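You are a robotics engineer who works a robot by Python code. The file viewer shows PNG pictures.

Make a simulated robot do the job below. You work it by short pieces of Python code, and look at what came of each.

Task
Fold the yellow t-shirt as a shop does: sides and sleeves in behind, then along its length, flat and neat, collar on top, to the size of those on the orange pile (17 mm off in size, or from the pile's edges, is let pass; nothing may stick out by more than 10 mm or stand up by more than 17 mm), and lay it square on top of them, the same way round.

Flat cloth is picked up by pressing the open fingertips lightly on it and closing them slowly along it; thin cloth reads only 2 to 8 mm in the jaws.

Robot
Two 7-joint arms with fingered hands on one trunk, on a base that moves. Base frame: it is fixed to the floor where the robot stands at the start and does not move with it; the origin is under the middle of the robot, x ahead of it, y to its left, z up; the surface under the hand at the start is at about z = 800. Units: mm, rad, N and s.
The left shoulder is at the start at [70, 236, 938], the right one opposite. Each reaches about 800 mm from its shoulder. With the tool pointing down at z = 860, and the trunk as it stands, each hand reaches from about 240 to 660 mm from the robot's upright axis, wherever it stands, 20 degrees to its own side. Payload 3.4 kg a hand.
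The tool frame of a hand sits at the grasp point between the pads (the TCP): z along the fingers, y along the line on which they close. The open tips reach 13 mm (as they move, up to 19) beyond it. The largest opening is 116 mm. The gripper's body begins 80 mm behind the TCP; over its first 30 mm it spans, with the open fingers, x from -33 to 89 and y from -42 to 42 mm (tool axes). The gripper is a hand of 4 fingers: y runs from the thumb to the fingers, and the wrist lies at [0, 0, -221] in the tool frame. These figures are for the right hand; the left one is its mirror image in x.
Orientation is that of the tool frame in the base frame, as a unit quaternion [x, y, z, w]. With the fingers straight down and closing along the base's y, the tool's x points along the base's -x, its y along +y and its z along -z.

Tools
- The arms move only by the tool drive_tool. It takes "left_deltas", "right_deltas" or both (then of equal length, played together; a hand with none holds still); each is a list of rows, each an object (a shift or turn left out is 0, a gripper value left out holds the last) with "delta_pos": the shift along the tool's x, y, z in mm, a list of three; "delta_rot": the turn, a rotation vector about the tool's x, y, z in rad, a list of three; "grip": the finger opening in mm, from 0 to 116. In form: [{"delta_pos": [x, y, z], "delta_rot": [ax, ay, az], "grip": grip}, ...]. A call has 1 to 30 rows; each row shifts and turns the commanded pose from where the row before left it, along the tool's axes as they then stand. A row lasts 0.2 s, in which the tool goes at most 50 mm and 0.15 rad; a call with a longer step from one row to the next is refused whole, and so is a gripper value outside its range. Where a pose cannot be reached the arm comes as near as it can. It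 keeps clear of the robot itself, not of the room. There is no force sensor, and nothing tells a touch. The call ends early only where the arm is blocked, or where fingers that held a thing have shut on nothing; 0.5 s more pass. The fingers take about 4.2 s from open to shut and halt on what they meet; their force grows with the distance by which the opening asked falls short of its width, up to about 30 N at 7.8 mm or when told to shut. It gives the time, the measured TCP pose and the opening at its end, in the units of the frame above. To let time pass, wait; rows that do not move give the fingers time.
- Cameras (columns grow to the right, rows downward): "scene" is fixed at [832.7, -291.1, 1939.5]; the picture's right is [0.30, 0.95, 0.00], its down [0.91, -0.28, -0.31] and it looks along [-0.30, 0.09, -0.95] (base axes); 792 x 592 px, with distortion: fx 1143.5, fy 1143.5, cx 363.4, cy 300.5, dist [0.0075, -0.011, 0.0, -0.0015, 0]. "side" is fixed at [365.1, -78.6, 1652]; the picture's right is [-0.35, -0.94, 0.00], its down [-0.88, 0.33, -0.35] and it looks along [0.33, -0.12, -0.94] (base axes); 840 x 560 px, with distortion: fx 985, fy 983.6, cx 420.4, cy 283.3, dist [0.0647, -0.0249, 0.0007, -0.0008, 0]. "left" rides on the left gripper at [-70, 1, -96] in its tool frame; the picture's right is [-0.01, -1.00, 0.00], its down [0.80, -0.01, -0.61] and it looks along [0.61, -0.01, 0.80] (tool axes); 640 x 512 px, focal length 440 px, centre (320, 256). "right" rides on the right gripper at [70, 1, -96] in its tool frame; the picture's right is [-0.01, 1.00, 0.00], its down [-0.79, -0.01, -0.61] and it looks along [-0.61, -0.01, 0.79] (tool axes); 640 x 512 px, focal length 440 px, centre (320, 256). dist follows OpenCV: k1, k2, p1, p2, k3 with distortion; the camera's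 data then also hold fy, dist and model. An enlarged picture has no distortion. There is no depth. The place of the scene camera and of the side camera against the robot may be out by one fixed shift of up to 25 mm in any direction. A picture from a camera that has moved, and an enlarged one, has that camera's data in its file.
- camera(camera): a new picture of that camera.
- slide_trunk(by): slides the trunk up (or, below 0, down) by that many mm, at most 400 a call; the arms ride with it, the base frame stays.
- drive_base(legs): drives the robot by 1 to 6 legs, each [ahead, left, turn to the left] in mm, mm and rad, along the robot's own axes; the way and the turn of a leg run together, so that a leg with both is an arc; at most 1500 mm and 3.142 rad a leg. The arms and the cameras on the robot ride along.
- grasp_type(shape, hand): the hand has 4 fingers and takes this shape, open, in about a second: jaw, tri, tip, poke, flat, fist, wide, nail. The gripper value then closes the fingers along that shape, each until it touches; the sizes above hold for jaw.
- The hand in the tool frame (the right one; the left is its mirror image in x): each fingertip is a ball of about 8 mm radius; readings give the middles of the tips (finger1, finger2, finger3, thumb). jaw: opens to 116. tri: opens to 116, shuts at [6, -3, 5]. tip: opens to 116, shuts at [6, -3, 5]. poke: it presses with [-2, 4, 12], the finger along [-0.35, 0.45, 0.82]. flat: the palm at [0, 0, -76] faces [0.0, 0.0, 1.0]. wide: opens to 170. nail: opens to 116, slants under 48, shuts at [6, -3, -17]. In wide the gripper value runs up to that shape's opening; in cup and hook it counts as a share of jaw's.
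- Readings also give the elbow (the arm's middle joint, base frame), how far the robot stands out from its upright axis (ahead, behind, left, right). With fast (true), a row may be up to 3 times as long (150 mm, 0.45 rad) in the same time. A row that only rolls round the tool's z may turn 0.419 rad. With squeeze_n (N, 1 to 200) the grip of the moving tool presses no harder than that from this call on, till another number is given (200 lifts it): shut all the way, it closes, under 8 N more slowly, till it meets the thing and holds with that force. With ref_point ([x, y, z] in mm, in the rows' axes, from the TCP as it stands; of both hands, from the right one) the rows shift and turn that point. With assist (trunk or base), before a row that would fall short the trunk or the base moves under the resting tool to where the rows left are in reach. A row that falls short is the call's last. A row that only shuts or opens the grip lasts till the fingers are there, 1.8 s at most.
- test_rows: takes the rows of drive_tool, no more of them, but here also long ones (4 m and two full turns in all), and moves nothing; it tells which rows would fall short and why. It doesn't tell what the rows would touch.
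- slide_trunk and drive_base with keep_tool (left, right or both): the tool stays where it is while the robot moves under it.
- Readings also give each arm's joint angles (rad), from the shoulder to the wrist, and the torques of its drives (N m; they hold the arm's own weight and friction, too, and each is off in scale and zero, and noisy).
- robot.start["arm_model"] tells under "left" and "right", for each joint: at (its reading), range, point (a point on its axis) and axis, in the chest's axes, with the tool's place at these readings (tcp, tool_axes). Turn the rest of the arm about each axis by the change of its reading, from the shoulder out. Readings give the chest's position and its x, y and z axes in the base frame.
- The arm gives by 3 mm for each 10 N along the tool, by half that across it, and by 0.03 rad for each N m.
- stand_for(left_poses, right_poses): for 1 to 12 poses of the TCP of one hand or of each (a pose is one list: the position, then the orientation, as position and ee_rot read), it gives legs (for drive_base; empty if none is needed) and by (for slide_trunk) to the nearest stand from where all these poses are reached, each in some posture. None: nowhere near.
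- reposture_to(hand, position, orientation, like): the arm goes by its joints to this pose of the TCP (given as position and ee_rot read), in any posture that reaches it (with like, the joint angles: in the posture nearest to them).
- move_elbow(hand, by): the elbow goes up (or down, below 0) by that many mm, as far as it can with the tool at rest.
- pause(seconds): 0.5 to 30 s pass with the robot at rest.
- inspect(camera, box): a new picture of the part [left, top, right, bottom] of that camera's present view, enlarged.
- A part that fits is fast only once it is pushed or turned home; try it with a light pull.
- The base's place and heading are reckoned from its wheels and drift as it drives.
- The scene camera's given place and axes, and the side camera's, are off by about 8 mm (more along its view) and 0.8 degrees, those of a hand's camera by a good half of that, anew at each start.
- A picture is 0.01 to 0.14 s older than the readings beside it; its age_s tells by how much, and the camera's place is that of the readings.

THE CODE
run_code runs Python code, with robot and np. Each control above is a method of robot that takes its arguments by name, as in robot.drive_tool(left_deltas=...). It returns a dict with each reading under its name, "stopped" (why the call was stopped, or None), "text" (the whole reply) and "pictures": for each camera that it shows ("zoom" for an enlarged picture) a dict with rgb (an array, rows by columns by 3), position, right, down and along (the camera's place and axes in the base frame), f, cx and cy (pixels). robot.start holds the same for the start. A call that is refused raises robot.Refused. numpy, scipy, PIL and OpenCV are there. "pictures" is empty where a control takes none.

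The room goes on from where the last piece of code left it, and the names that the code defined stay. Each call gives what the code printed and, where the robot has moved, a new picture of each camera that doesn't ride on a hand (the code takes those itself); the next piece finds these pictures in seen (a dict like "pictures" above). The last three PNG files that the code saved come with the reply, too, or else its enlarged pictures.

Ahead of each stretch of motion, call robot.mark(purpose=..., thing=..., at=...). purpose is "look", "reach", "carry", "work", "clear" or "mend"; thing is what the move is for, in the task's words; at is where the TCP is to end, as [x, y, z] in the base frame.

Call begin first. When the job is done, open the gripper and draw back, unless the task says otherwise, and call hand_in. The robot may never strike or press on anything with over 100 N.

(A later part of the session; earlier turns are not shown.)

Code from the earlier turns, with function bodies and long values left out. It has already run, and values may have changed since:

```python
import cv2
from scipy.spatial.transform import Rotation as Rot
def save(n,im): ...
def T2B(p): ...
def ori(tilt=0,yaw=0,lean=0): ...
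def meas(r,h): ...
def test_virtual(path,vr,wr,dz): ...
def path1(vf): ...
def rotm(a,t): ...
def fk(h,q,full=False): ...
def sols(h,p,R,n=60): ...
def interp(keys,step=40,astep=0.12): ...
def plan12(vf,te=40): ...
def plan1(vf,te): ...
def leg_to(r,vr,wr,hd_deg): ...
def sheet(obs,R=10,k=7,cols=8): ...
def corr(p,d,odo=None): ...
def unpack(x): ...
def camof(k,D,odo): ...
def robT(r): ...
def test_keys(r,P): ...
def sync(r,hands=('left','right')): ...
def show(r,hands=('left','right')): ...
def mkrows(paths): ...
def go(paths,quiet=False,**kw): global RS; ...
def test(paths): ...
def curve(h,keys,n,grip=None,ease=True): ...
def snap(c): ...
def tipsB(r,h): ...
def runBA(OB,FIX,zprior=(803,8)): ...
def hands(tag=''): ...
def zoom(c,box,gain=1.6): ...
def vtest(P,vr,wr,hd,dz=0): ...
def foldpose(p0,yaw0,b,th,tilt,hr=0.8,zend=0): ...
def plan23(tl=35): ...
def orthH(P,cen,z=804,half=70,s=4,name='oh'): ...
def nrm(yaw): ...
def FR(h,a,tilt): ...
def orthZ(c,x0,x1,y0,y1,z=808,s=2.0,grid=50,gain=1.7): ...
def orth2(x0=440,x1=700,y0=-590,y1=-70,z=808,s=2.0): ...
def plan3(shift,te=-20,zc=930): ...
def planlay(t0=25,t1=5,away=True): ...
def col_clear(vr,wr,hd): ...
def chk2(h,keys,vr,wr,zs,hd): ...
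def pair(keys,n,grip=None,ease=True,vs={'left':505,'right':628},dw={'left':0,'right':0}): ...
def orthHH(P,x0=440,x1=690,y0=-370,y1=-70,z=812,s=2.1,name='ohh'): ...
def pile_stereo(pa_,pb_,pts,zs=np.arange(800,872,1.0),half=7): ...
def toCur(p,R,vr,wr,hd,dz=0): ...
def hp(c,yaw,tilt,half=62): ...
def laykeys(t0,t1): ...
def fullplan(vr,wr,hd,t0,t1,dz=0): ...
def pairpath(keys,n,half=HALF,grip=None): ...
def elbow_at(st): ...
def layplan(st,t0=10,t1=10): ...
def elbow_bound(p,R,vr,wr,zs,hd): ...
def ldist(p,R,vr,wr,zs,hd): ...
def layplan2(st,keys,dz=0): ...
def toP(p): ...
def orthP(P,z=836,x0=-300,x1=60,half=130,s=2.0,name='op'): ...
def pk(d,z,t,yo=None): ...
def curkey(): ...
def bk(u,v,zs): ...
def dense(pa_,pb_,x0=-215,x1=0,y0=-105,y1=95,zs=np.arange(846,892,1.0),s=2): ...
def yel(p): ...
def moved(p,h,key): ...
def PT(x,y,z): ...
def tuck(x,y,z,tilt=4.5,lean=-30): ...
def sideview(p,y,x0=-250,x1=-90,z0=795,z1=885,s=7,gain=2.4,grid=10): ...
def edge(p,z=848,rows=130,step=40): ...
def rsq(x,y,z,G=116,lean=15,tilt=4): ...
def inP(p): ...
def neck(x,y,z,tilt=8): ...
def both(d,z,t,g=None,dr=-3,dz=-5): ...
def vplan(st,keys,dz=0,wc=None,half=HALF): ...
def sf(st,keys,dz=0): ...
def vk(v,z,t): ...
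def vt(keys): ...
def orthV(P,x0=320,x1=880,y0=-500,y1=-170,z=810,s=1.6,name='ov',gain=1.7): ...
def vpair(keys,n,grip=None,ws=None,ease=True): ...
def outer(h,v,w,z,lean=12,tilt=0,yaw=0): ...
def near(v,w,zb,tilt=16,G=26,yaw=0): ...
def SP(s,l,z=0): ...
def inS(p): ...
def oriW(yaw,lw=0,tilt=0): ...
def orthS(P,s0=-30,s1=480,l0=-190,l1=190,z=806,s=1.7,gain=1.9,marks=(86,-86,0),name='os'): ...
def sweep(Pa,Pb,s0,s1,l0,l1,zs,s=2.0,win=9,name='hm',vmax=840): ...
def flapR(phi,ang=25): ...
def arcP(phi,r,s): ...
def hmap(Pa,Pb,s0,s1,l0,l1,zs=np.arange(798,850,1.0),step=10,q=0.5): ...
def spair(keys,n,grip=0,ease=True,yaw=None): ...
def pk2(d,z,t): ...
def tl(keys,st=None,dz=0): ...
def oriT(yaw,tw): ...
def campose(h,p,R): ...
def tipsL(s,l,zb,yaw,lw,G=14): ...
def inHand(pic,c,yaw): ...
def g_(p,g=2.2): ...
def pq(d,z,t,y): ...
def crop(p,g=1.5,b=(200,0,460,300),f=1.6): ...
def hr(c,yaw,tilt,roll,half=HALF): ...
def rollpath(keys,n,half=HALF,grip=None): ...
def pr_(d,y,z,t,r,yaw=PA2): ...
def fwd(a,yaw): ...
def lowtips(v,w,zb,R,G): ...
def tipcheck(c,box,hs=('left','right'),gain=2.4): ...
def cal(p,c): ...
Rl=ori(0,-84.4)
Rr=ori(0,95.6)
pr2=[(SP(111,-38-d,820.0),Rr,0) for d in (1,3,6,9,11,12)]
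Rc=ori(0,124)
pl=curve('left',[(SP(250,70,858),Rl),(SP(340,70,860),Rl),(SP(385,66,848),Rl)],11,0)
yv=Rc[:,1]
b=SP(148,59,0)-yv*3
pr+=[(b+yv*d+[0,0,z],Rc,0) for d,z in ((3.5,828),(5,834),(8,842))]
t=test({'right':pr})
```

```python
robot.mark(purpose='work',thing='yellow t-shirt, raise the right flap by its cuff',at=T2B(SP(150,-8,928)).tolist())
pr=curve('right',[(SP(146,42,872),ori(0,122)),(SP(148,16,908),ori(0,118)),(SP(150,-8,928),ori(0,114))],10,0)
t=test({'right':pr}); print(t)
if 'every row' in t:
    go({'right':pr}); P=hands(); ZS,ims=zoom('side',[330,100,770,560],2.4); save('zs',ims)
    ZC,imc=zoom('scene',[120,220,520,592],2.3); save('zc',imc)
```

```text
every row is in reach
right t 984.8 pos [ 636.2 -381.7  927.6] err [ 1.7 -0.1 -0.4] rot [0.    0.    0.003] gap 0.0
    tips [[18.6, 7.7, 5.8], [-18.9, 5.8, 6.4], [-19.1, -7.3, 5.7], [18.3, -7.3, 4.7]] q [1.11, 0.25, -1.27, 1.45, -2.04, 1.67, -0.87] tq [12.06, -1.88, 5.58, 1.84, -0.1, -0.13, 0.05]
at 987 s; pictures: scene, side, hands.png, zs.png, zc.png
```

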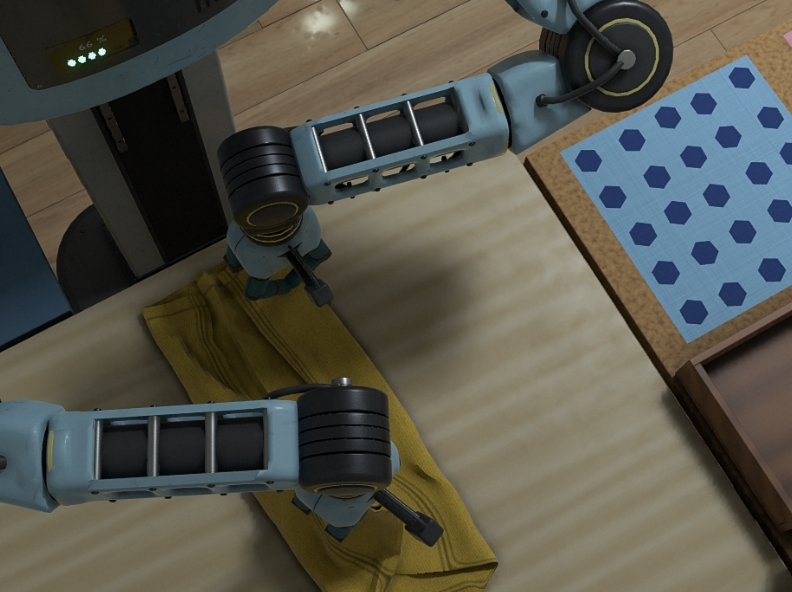

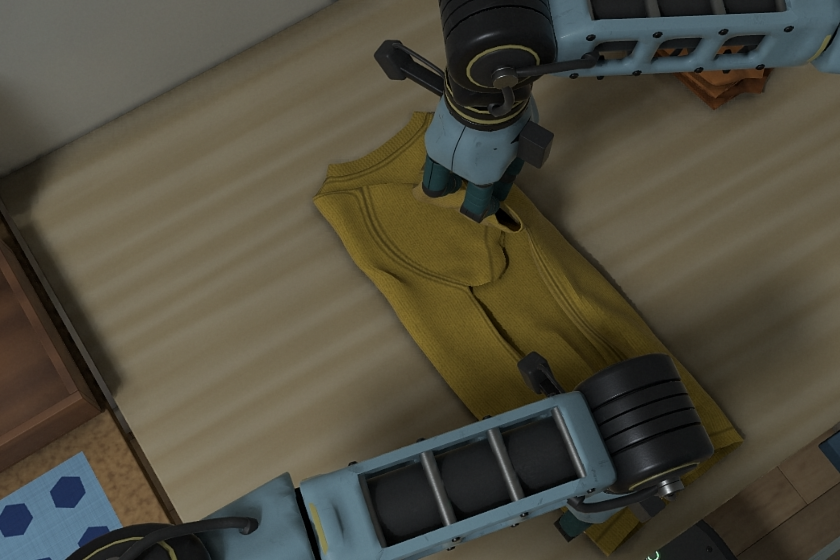

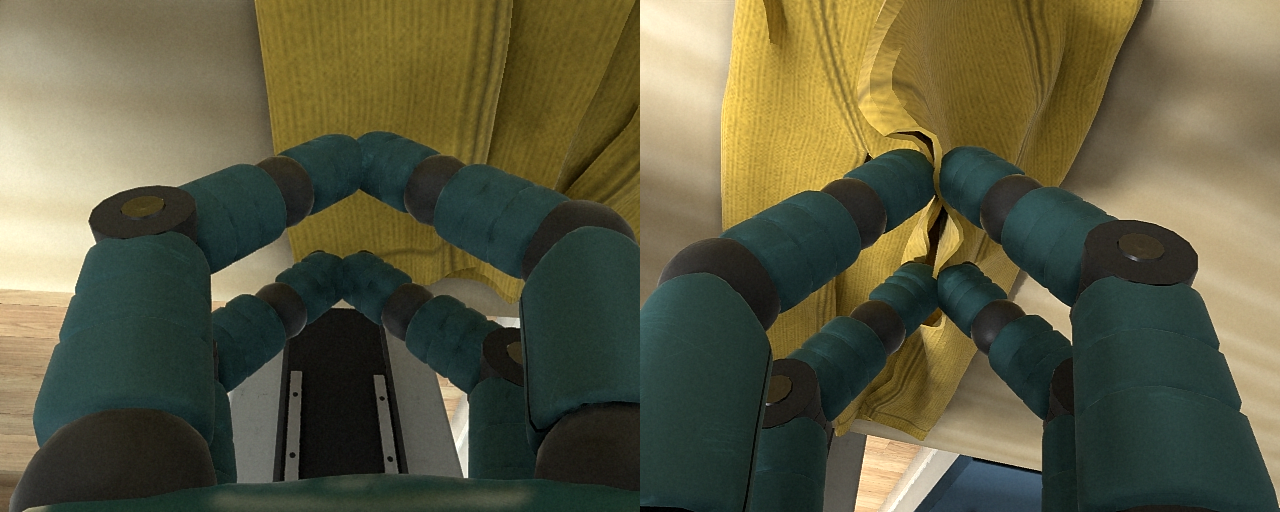

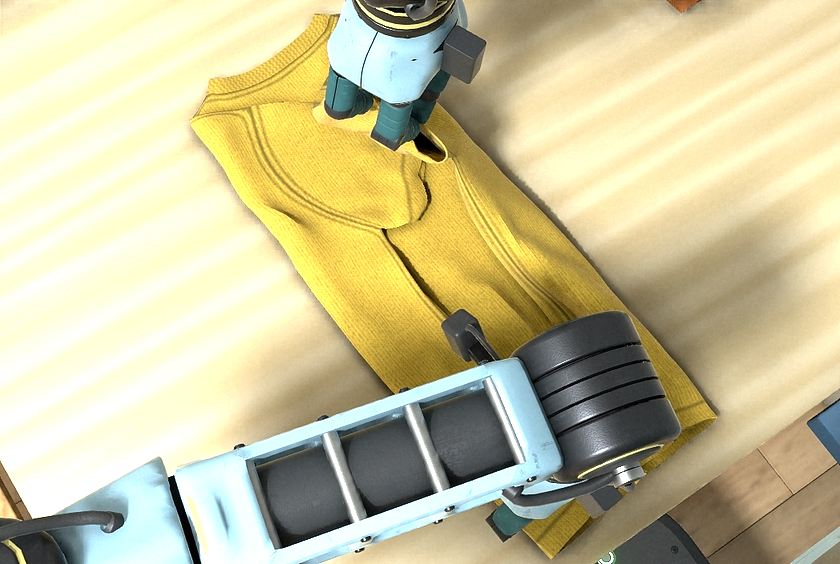

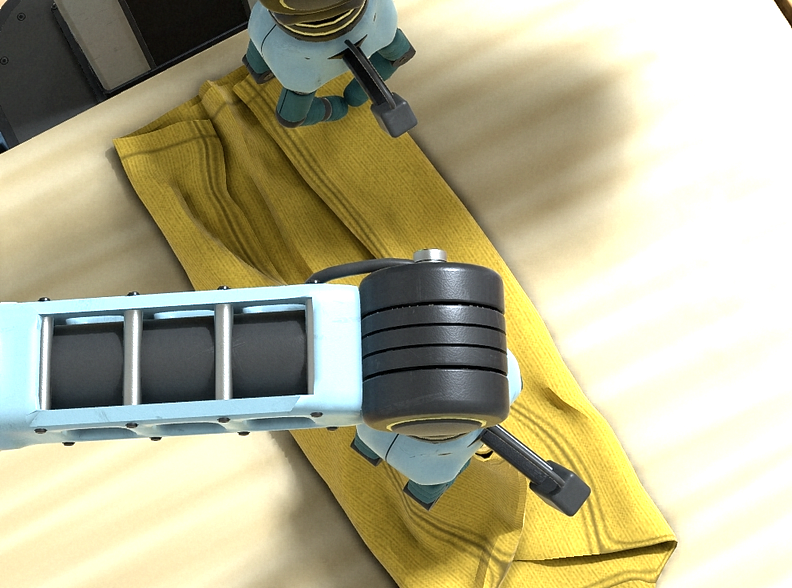

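```python
robot.mark(purpose='reach',thing='yellow t-shirt, raised right side seam',at=T2B(SP(325,-18,872)).tolist())
pl=curve('left',[(SP(372,55,864),Rl),(SP(335,0,876),ori(0,-88)),(SP(325,-18,874),ori(0,-90))],10,30)
t=test({'left':pl}); print(t)
if 'every row' in t:
    go({'left':pl[:6]},quiet=True); La=snap('left'); go({'left':pl[6:]}); Lb=snap('left'); ZS,ims=zoom('side',[440,180,770,510],2.4)
    save('l',np.clip(np.hstack([La['rgb'],Lb['rgb']])*1.9,0,255).astype(np.uint8))
    ZC,imc=zoom('scene',[130,220,390,480],2.4)
    save('zz',np.hstack([cv2.resize(imc,(700,700)),cv2.resize(ims,(700,700))]))
    orthS([La,Lb,ZC],s0=240,s1=460,l0=-110,l1=70,s=2.6,z=810,gain=2.2)
```

```text
every row is in reach
left t 990.6 pos [ 461.4 -410.3  873.4] err [ 0.1 -1.7 -0.6] rot [ 0.002 -0.004 -0.002] gap 29.8
    tips [[-18.8, 22.1, 5.5], [19.4, 23.8, 4.9], [18.4, -23.1, 5.8], [-19.3, -23.3, 5.0]] q [1.09, 0.19, -1.65, 1.86, -2.08, 1.55, 0.1] tq [10.69, -2.2, 5.69, 3.15, -0.15, -0.03, -0.02]
at 991 s; pictures: scene, side, l.png, zz.png, os.png
```

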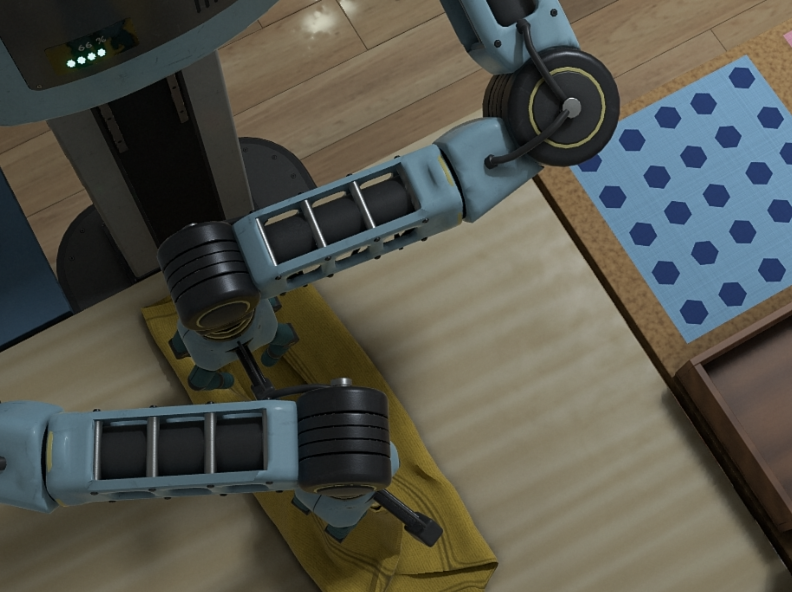

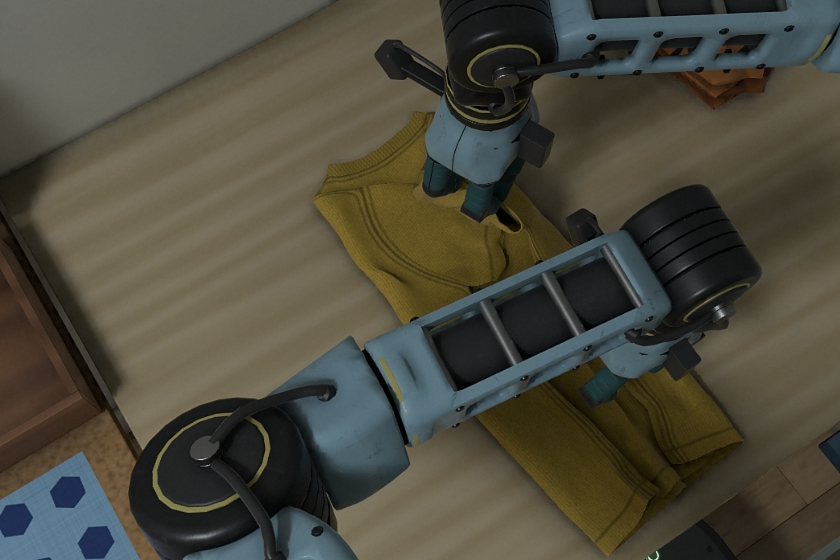

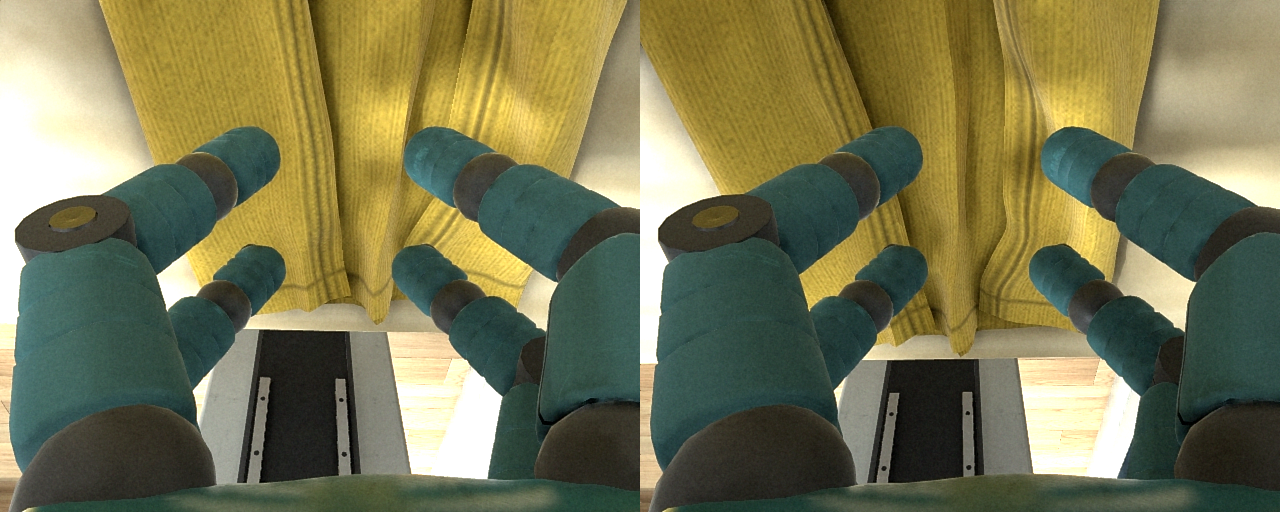

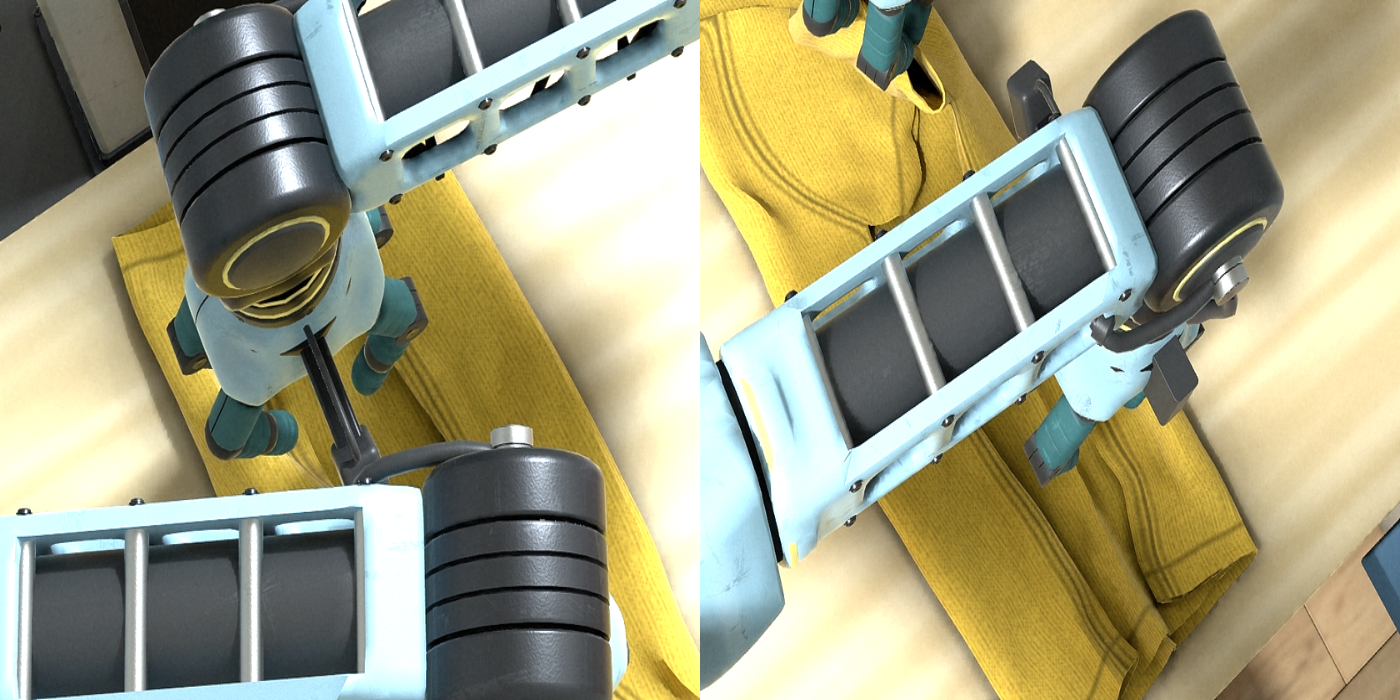

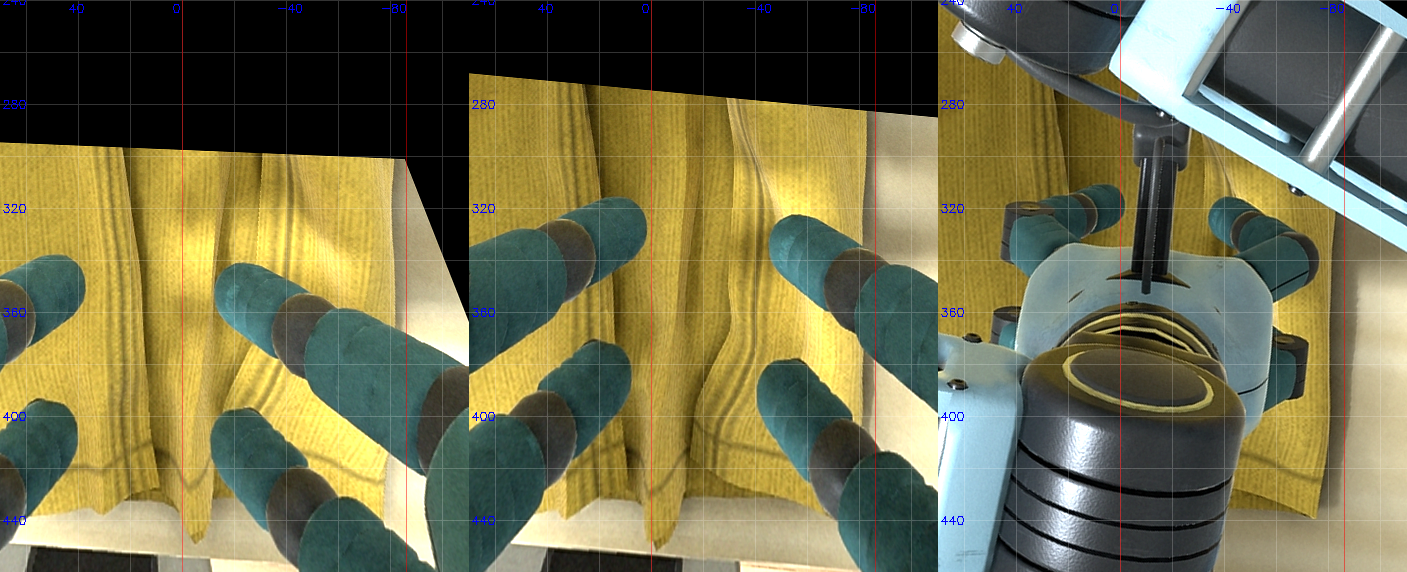

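```python
robot.mark(purpose='work',thing='yellow t-shirt, stand the right flap up',at=T2B(SP(145,-80,958)).tolist())
pr=curve('right',[(SP(148,-42,949),ori(0,107)),(SP(145,-80,958),ori(0,100))],9,0)
pl=curve('left',[(SP(322,-40,895),ori(0,-90))],9,30)
t=test({'left':pl,'right':pr}); print(t)
if 'every row' in t:
    go({'left':pl,'right':pr}); P=hands(); ZS,ims=zoom('side',[440,130,770,510],2.4)
    ZC,imc=zoom('scene',[100,220,420,540],2.4)
    save('zz',np.hstack([cv2.resize(imc,(700,700)),cv2.resize(ims,(608,700))]))
```

```text
every row is in reach
left t 993.3 pos [ 466.2 -432.4  894.1] err [-0.3 -2.2 -0.9] rot [-0.001 -0.006 -0.004] gap 29.8
    tips [[-18.8, 22.1, 5.5], [19.4, 23.8, 4.9], [18.4, -23.1, 5.8], [-19.3, -23.3, 5.0]] q [1.12, 0.12, -1.61, 1.81, -2.03, 1.59, 0.11] tq [10.21, -2.17, 5.62, 2.67, -0.14, 0.1, 0.04]
right t 993.3 pos [ 648.2 -453.3  957.6] err [ 1.7 -0.5 -0.4] rot [0.002 0.006 0.005] gap 0.0
    tips [[18.6, 7.7, 5.8], [-18.4, 5.1, 5.6], [-19.1, -7.3, 5.7], [18.3, -7.3, 4.7]] q [1.12, 0.45, -1.18, 1.58, -1.98, 1.74, -0.71] tq [11.8, -0.75, 5.87, 1.91, -0.09, -0.11, 0.09]
at 993 s; pictures: scene, side, hands.png, zz.png
```

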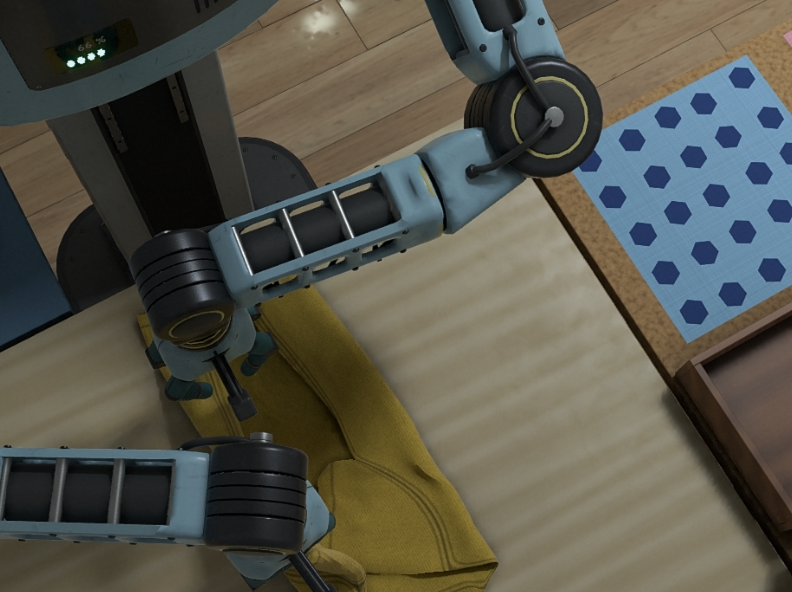

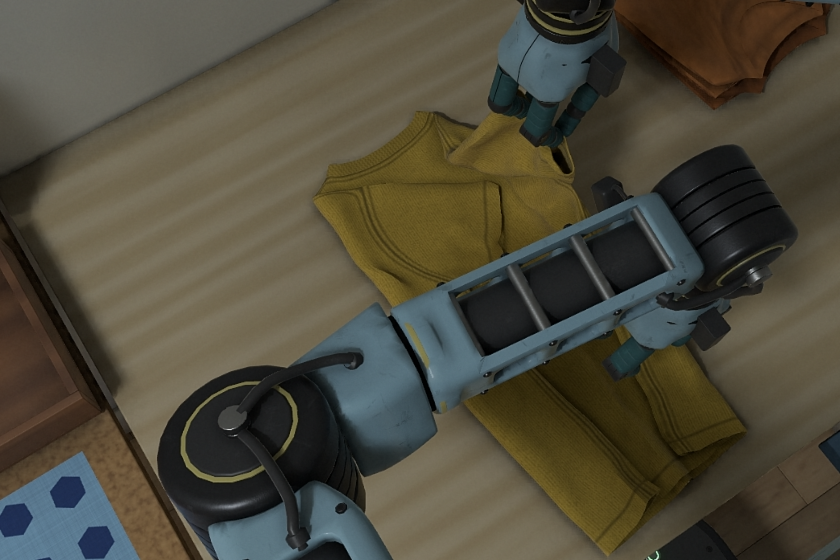

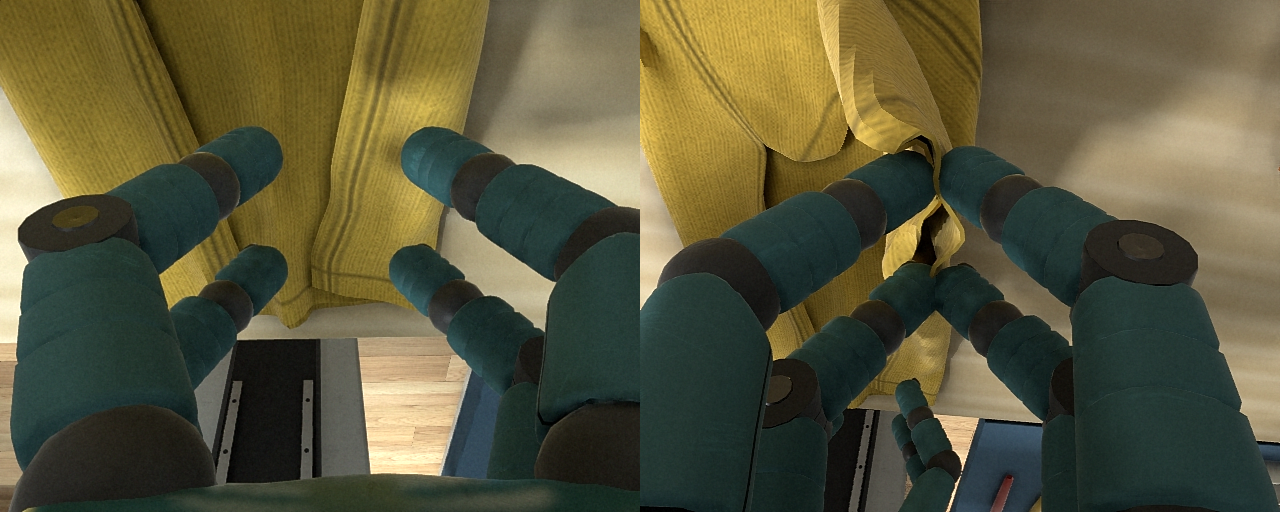

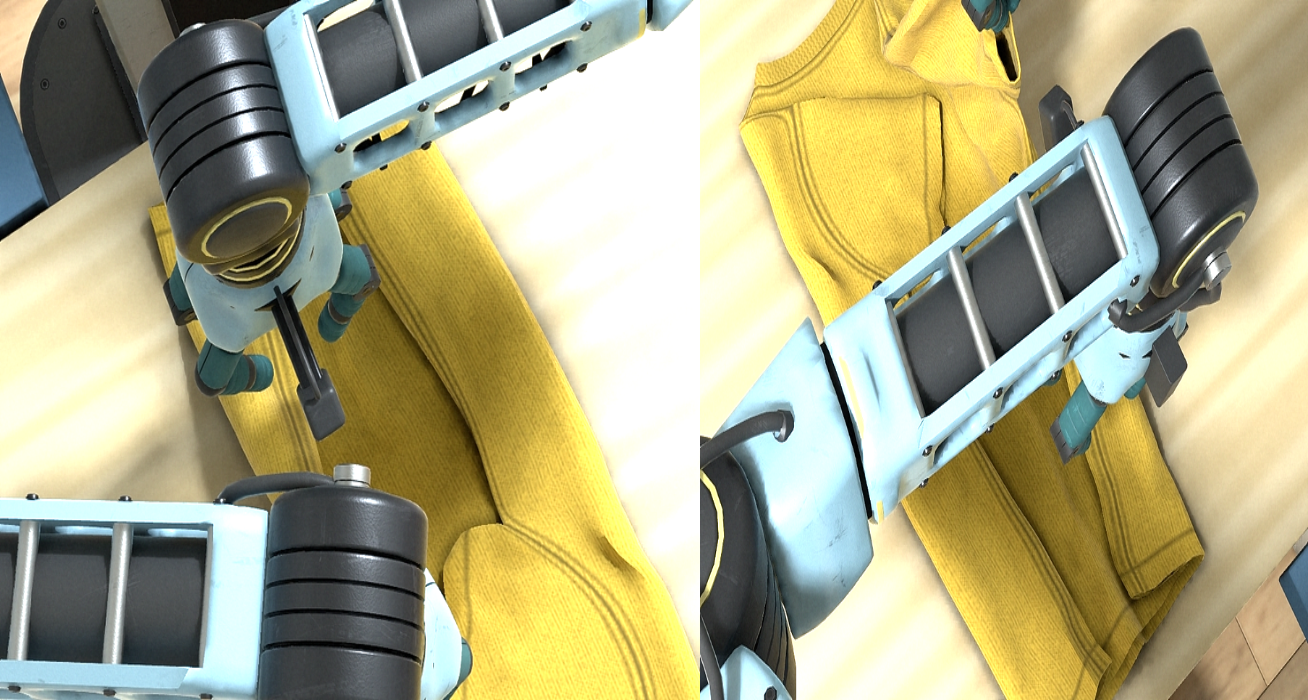

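```python
Lb=snap('left'); Rb=snap('right'); ZC,imc=zoom('scene',[100,220,420,540],2.4); ZS,ims=zoom('side',[520,240,770,510],2.4)
orthS([Lb,ZC,ZS],s0=180,s1=460,l0=-120,l1=50,s=2.7,z=810,gain=2.2)
for nm,p in (('left',Lb),('scene',ZC),('side',ZS),('right',Rb)): print(nm,inS(p['position']),round(p['position'][2]))
save('l',cv2.resize(np.clip(Lb['rgb']*1.8,0,255).astype(np.uint8),None,fx=1.5,fy=1.5))
```

```text
left [253.4 -41.8] 994
scene [ 18.8 -89.7] 1950
side [407.9 249.7] 1660
right [ 72.2 -80.4] 1050
at 993 s; pictures: os.png, l.png
```

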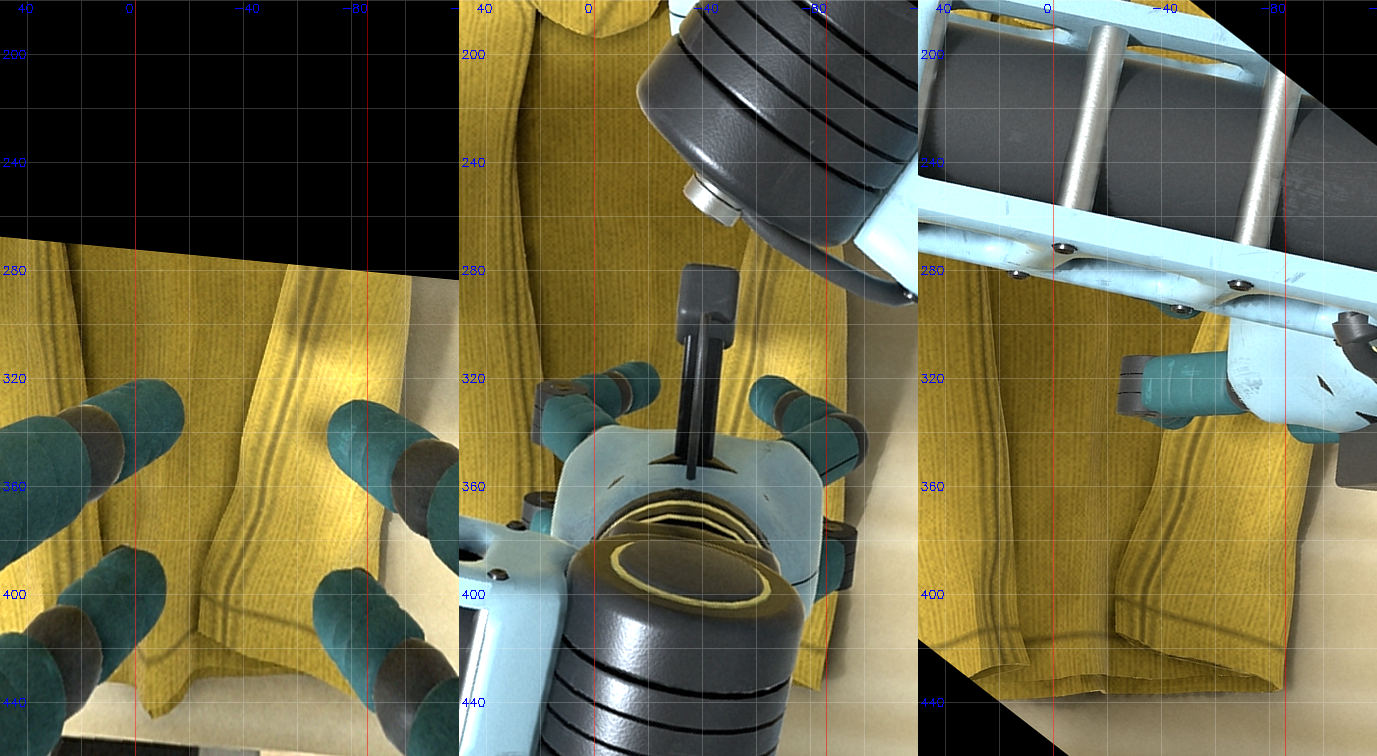

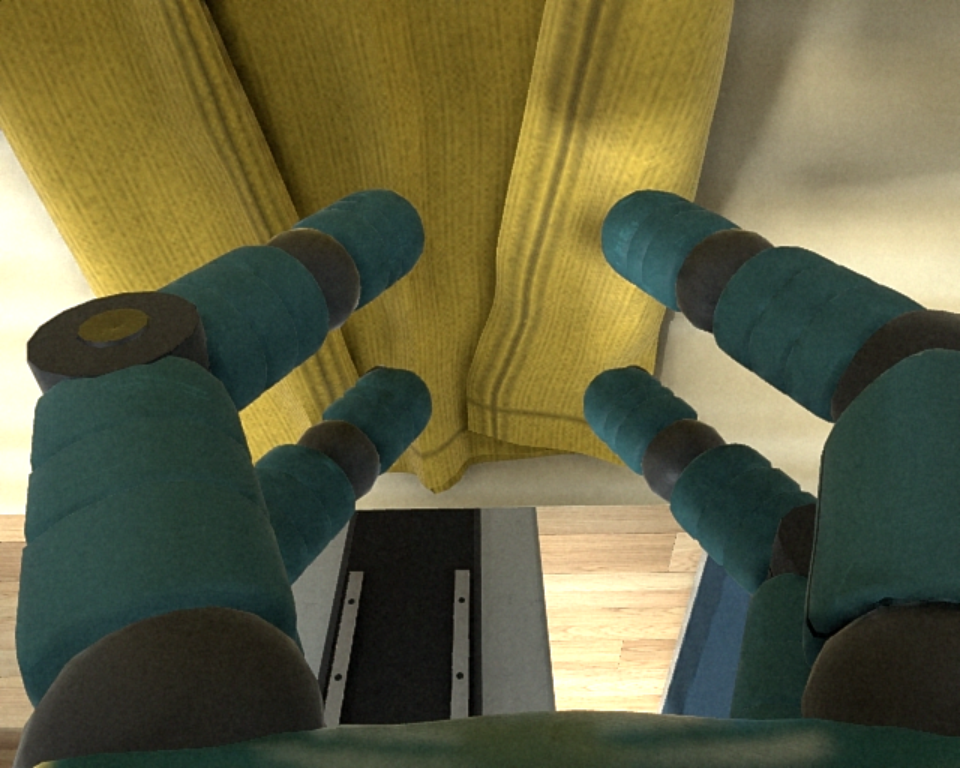

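```python
robot.mark(purpose='work',thing='yellow t-shirt, stand the right side seam up',at=T2B(SP(143,-150,934)).tolist())
pr=curve('right',[(SP(144,-118,951),ori(0,95)),(SP(143,-150,934),ori(0,89))],8,0)
pl=curve('left',[(SP(322,-58,905),ori(0,-96))],8,32)
t=test({'left':pl,'right':pr}); print(t)
if 'every row' in t:
    go({'left':pl,'right':pr}); Lb=snap('left'); ZC,imc=zoom('scene',[80,220,420,560],2.4); ZS,ims=zoom('side',[520,200,790,510],2.4)
    orthS([Lb,ZC,ZS],s0=180,s1=460,l0=-130,l1=40,s=2.7,z=810,gain=2.2)
    print(inS(Lb['position']),round(Lb['position'][2]))
    save('l',cv2.resize(np.clip(Lb['rgb']*1.8,0,255).astype(np.uint8),None,fx=1.5,fy=1.5))
```

```text
every row is in reach
left t 995.5 pos [ 467.6 -451.   904.1] err [-0.6 -2.8 -0.9] rot [ 0.003 -0.007 -0.006] gap 31.4
    tips [[-18.8, 23.3, 5.1], [19.4, 23.8, 4.9], [19.2, -24.0, 4.9], [-19.3, -24.5, 4.4]] q [1.15, 0.05, -1.61, 1.75, -2.0, 1.6, 0.01] tq [10.88, -1.79, 5.84, 2.92, 0.0, 0.1, 0.01]
right t 995.5 pos [ 657.8 -522.5  933.8] err [ 2.5 -0.3 -0.2] rot [ 0.002  0.002 -0.001] gap 0.0
    tips [[18.6, 7.7, 5.8], [-19.1, 3.9, 4.7], [-19.1, -7.3, 5.7], [18.3, -7.3, 4.7]] q [1.03, 0.62, -1.13, 1.62, -2.0, 1.69, -0.66] tq [11.3, 1.14, 5.84, 2.08, -0.09, -0.1, 0.12]
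[254.3 -66.9] 1005
at 996 s; pictures: scene, side, os.png, l.png
```

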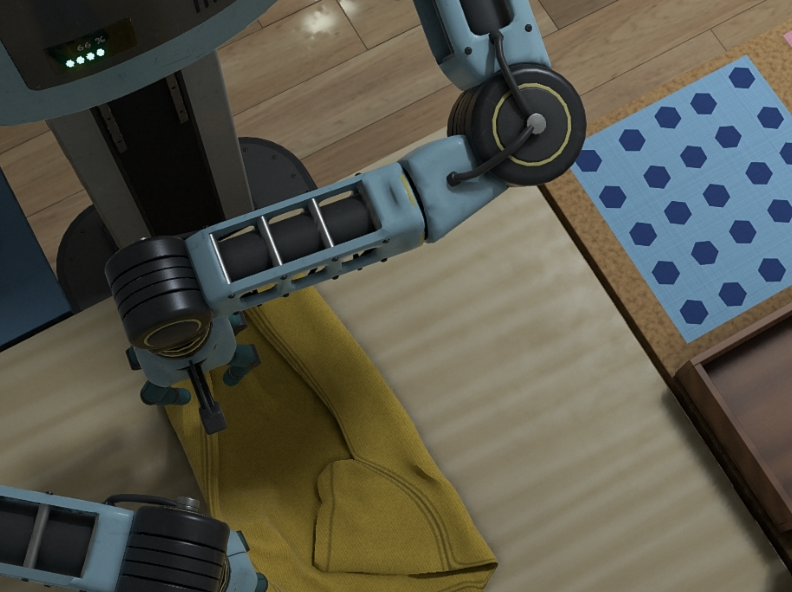

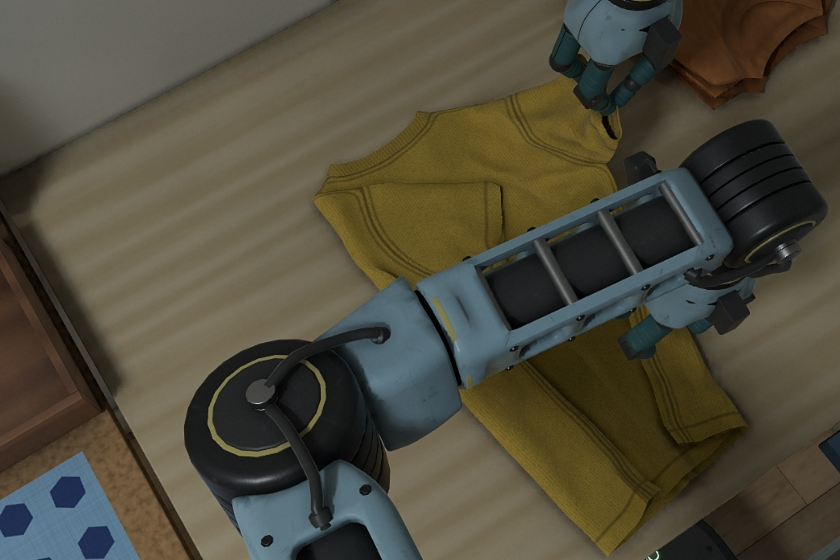

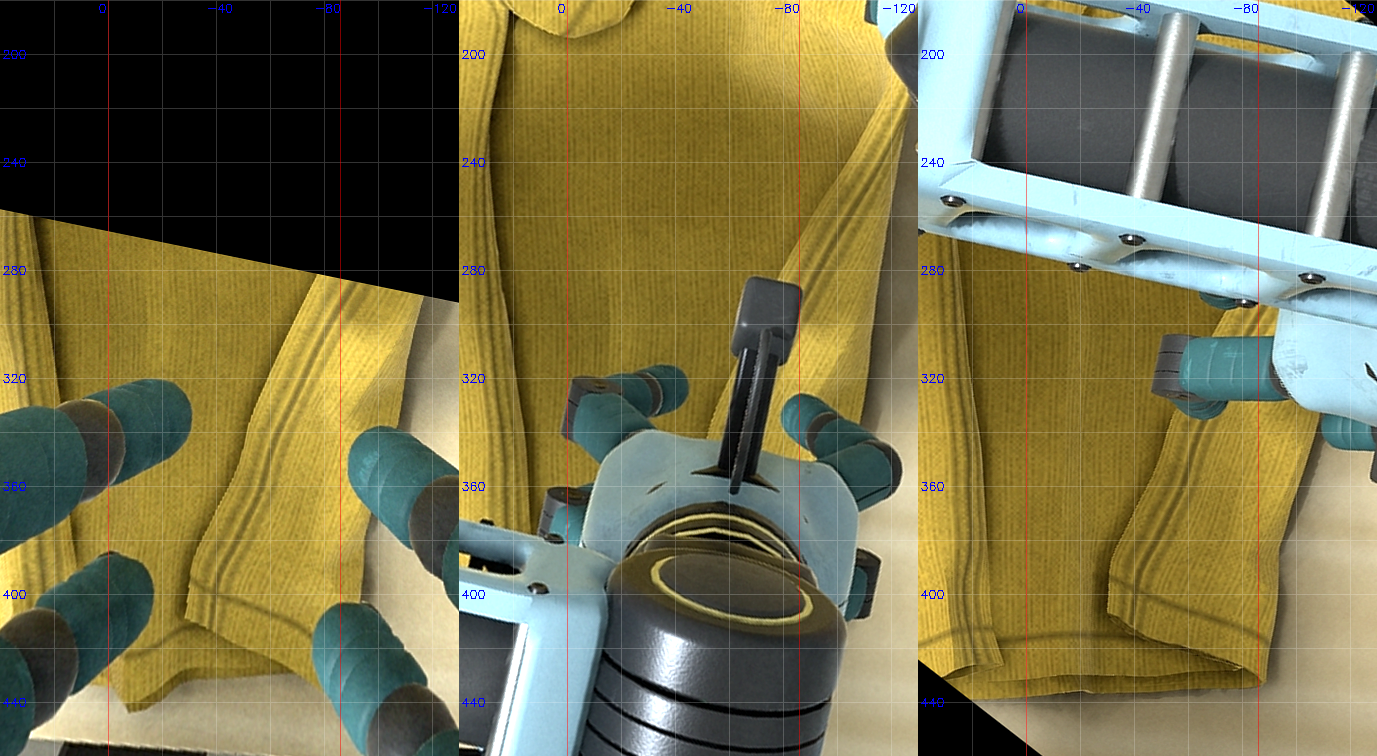

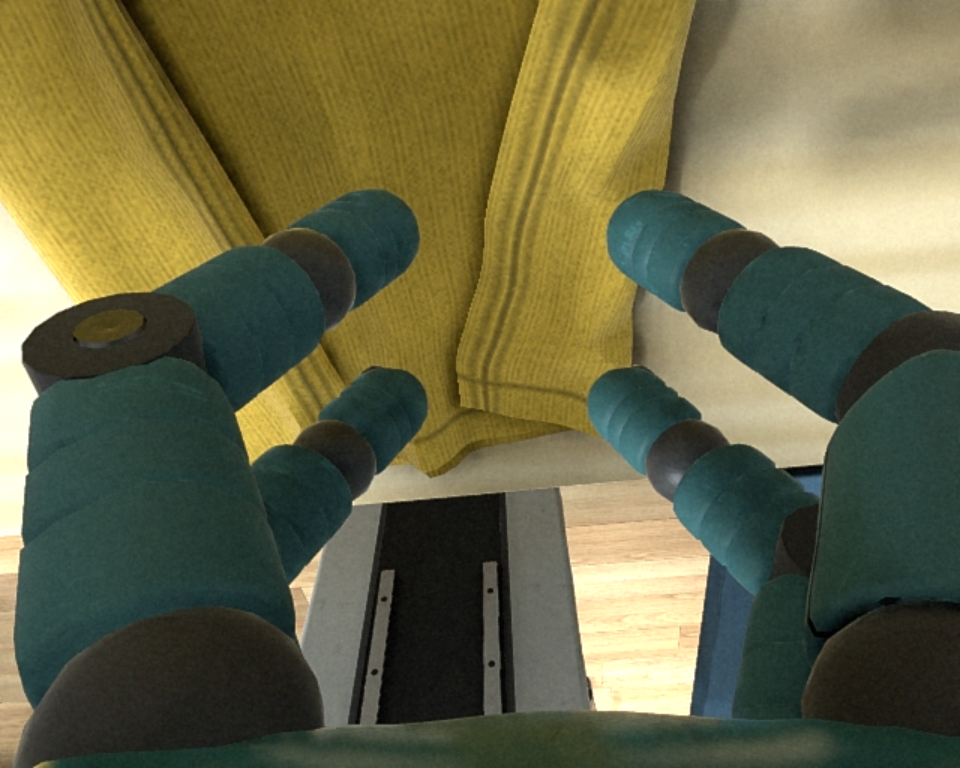

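```python
robot.mark(purpose='reach',thing='yellow t-shirt, right side seam, fingertips under its edge',at=T2B(SP(335,-30,852)).tolist())
def oriL(yaw,beta):  # left hand, body leaning toward its inner (+w) side by beta
    return Rot.from_euler('z',yaw+90,degrees=True).as_matrix()@Rot.from_euler('x',-beta,degrees=True).as_matrix()@ori(0,-90)
Rq=oriL(-102,26); print(Rq.round(2))
L0=Lb
pl=curve('left',[(SP(330,-40,880),oriL(-99,14)),(SP(335,-30,856),Rq)],9,34)
t=test({'left':pl}); print(t)
if 'every row' in t:
    go({'left':pl}); L1=snap('left')
    print(inS(L1['position']),round(L1['position'][2]))
    save('l',cv2.resize(np.clip(L1['rgb']*1.8,0,255).astype(np.uint8),None,fx=1.5,fy=1.5))
    orthS([L0,L1],s0=260,s1=460,l0=-130,l1=40,s=4,z=806,gain=2.0)
```

```text
[[-0.98  0.19 -0.09]
 [ 0.21  0.88 -0.43]
 [ 0.   -0.44 -0.9 ]]
every row is in reach
left t 997.9 pos [ 452.3 -422.7  855.6] err [-0.2 -1.1 -0.4] rot [ 0.006 -0.002  0.001] gap 33.3
    tips [[-19.2, 24.5, 5.6], [18.9, 24.7, 4.7], [19.4, -24.5, 4.5], [-18.4, -25.1, 5.5]] q [0.95, 0.48, -1.61, 1.98, -2.08, 1.06, -0.31] tq [9.14, -1.65, 5.37, 3.47, 0.12, -0.42, 0.01]
[254.2  -4.8] 942
at 998 s; pictures: scene, side, l.png, os.png
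```

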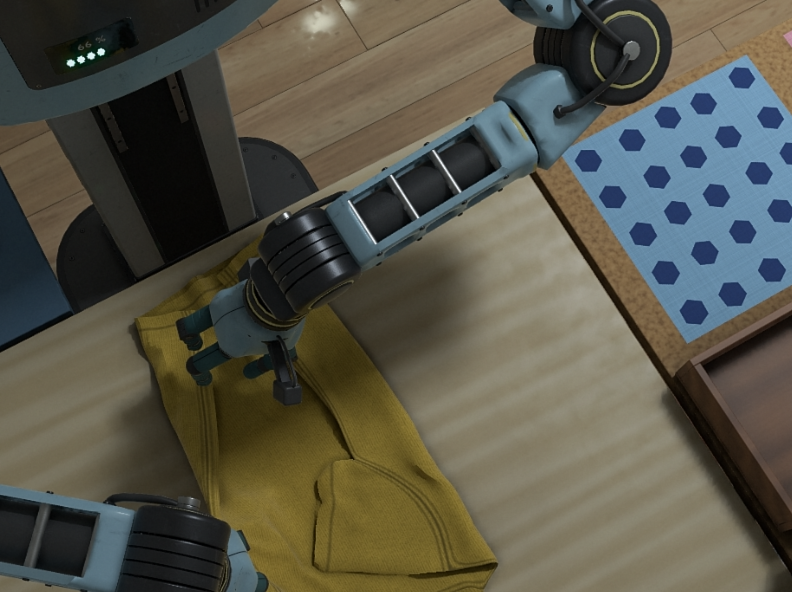

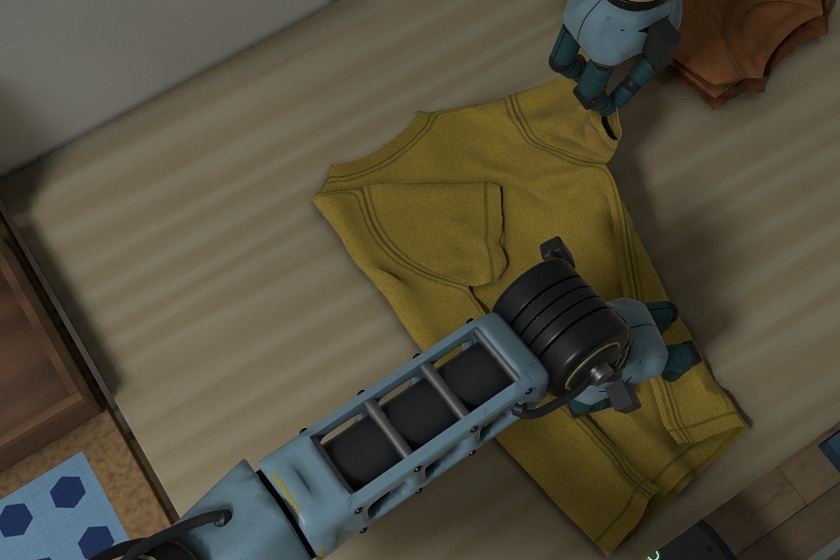

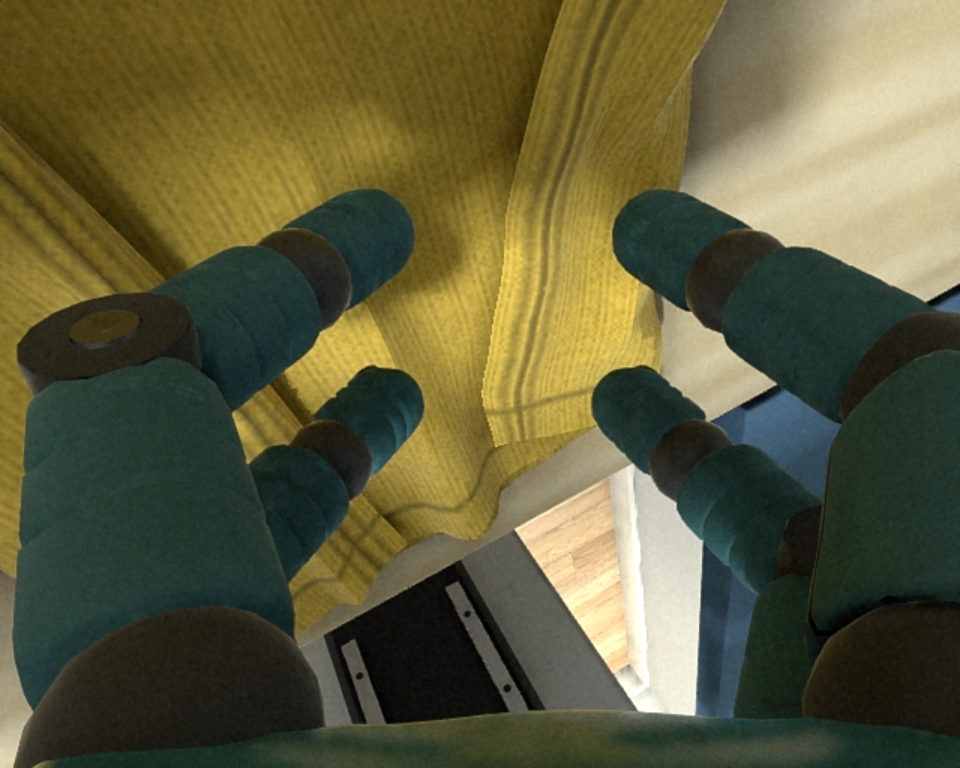

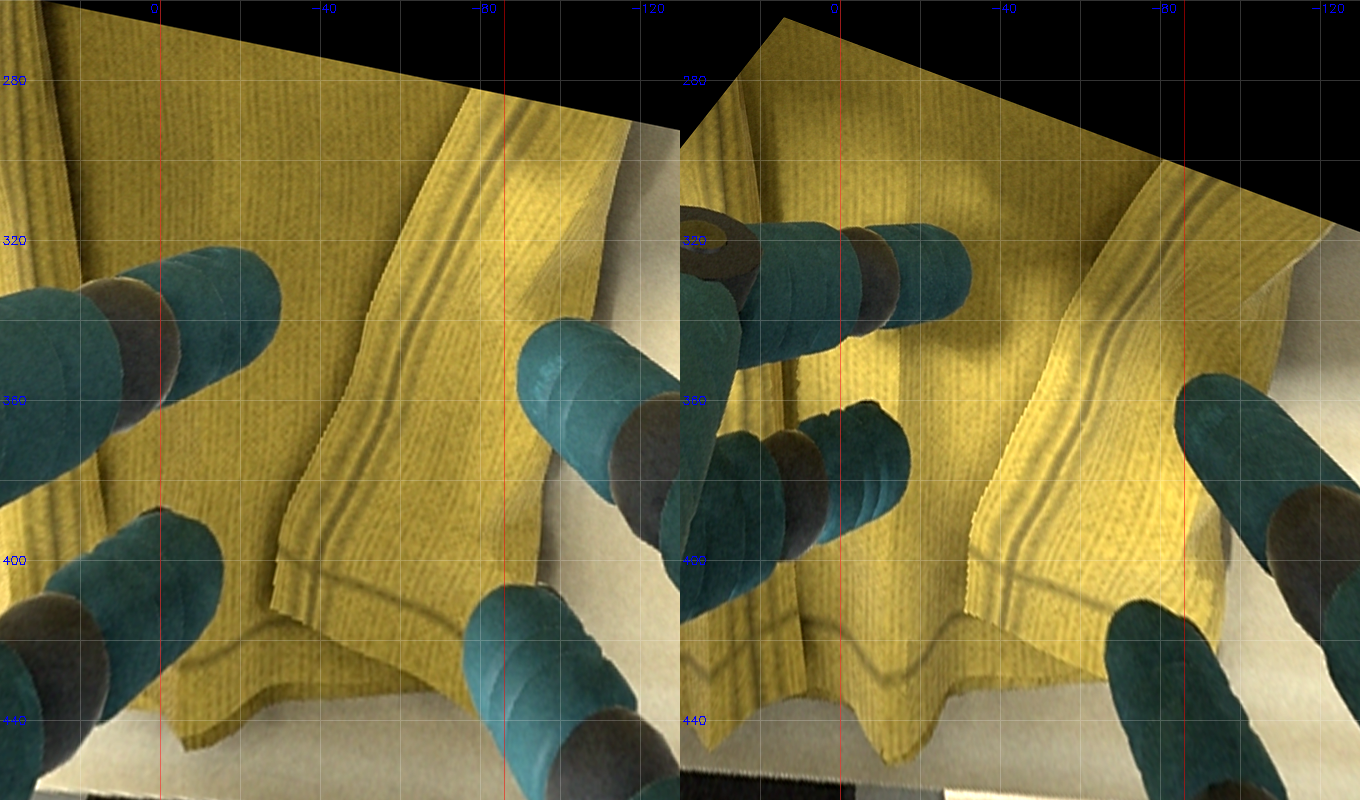

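```python
def ballpose(s,l,zc,R,G): return (SP(s,l,zc)-R@np.array([0,G/2+8,5.]),R)
Rq=oriL(-107,26); G=42
robot.mark(purpose='reach',thing='yellow t-shirt, right side seam, fingertips under its edge',at=T2B(ballpose(378,-52,815,Rq,G)[0]).tolist())
p1=curve('left',[ballpose(300,-38,830,Rq,G),ballpose(292,-52,817,Rq,G),ballpose(295,-66,815,Rq,G),ballpose(301,-81,815,Rq,G)],11,G)
t=test({'left':p1+[ballpose(378,-52,815,Rq,G)+(G,)]}); print(t)
if 'every row' in t:
    go({'left':p1}); L1=snap('left')
    save('l',cv2.resize(np.clip(L1['rgb']*1.8,0,255).astype(np.uint8),None,fx=1.5,fy=1.5))
```

```text
every row is in reach
left t 1001.7 pos [ 483.9 -493.6  831. ] err [-0.5 -1.8 -1.2] rot [ 0.007 -0.005 -0.002] gap 41.0
    tips [[-18.2, 29.3, 5.2], [19.4, 30.0, 4.6], [19.3, -28.7, 5.2], [-18.9, -29.6, 4.8]] q [0.96, 0.19, -1.61, 1.59, -1.97, 1.04, -0.5] tq [10.33, -2.65, 5.17, 3.2, -0.06, -0.38, 0.07]
at 1002 s; pictures: scene, side, l.png
```

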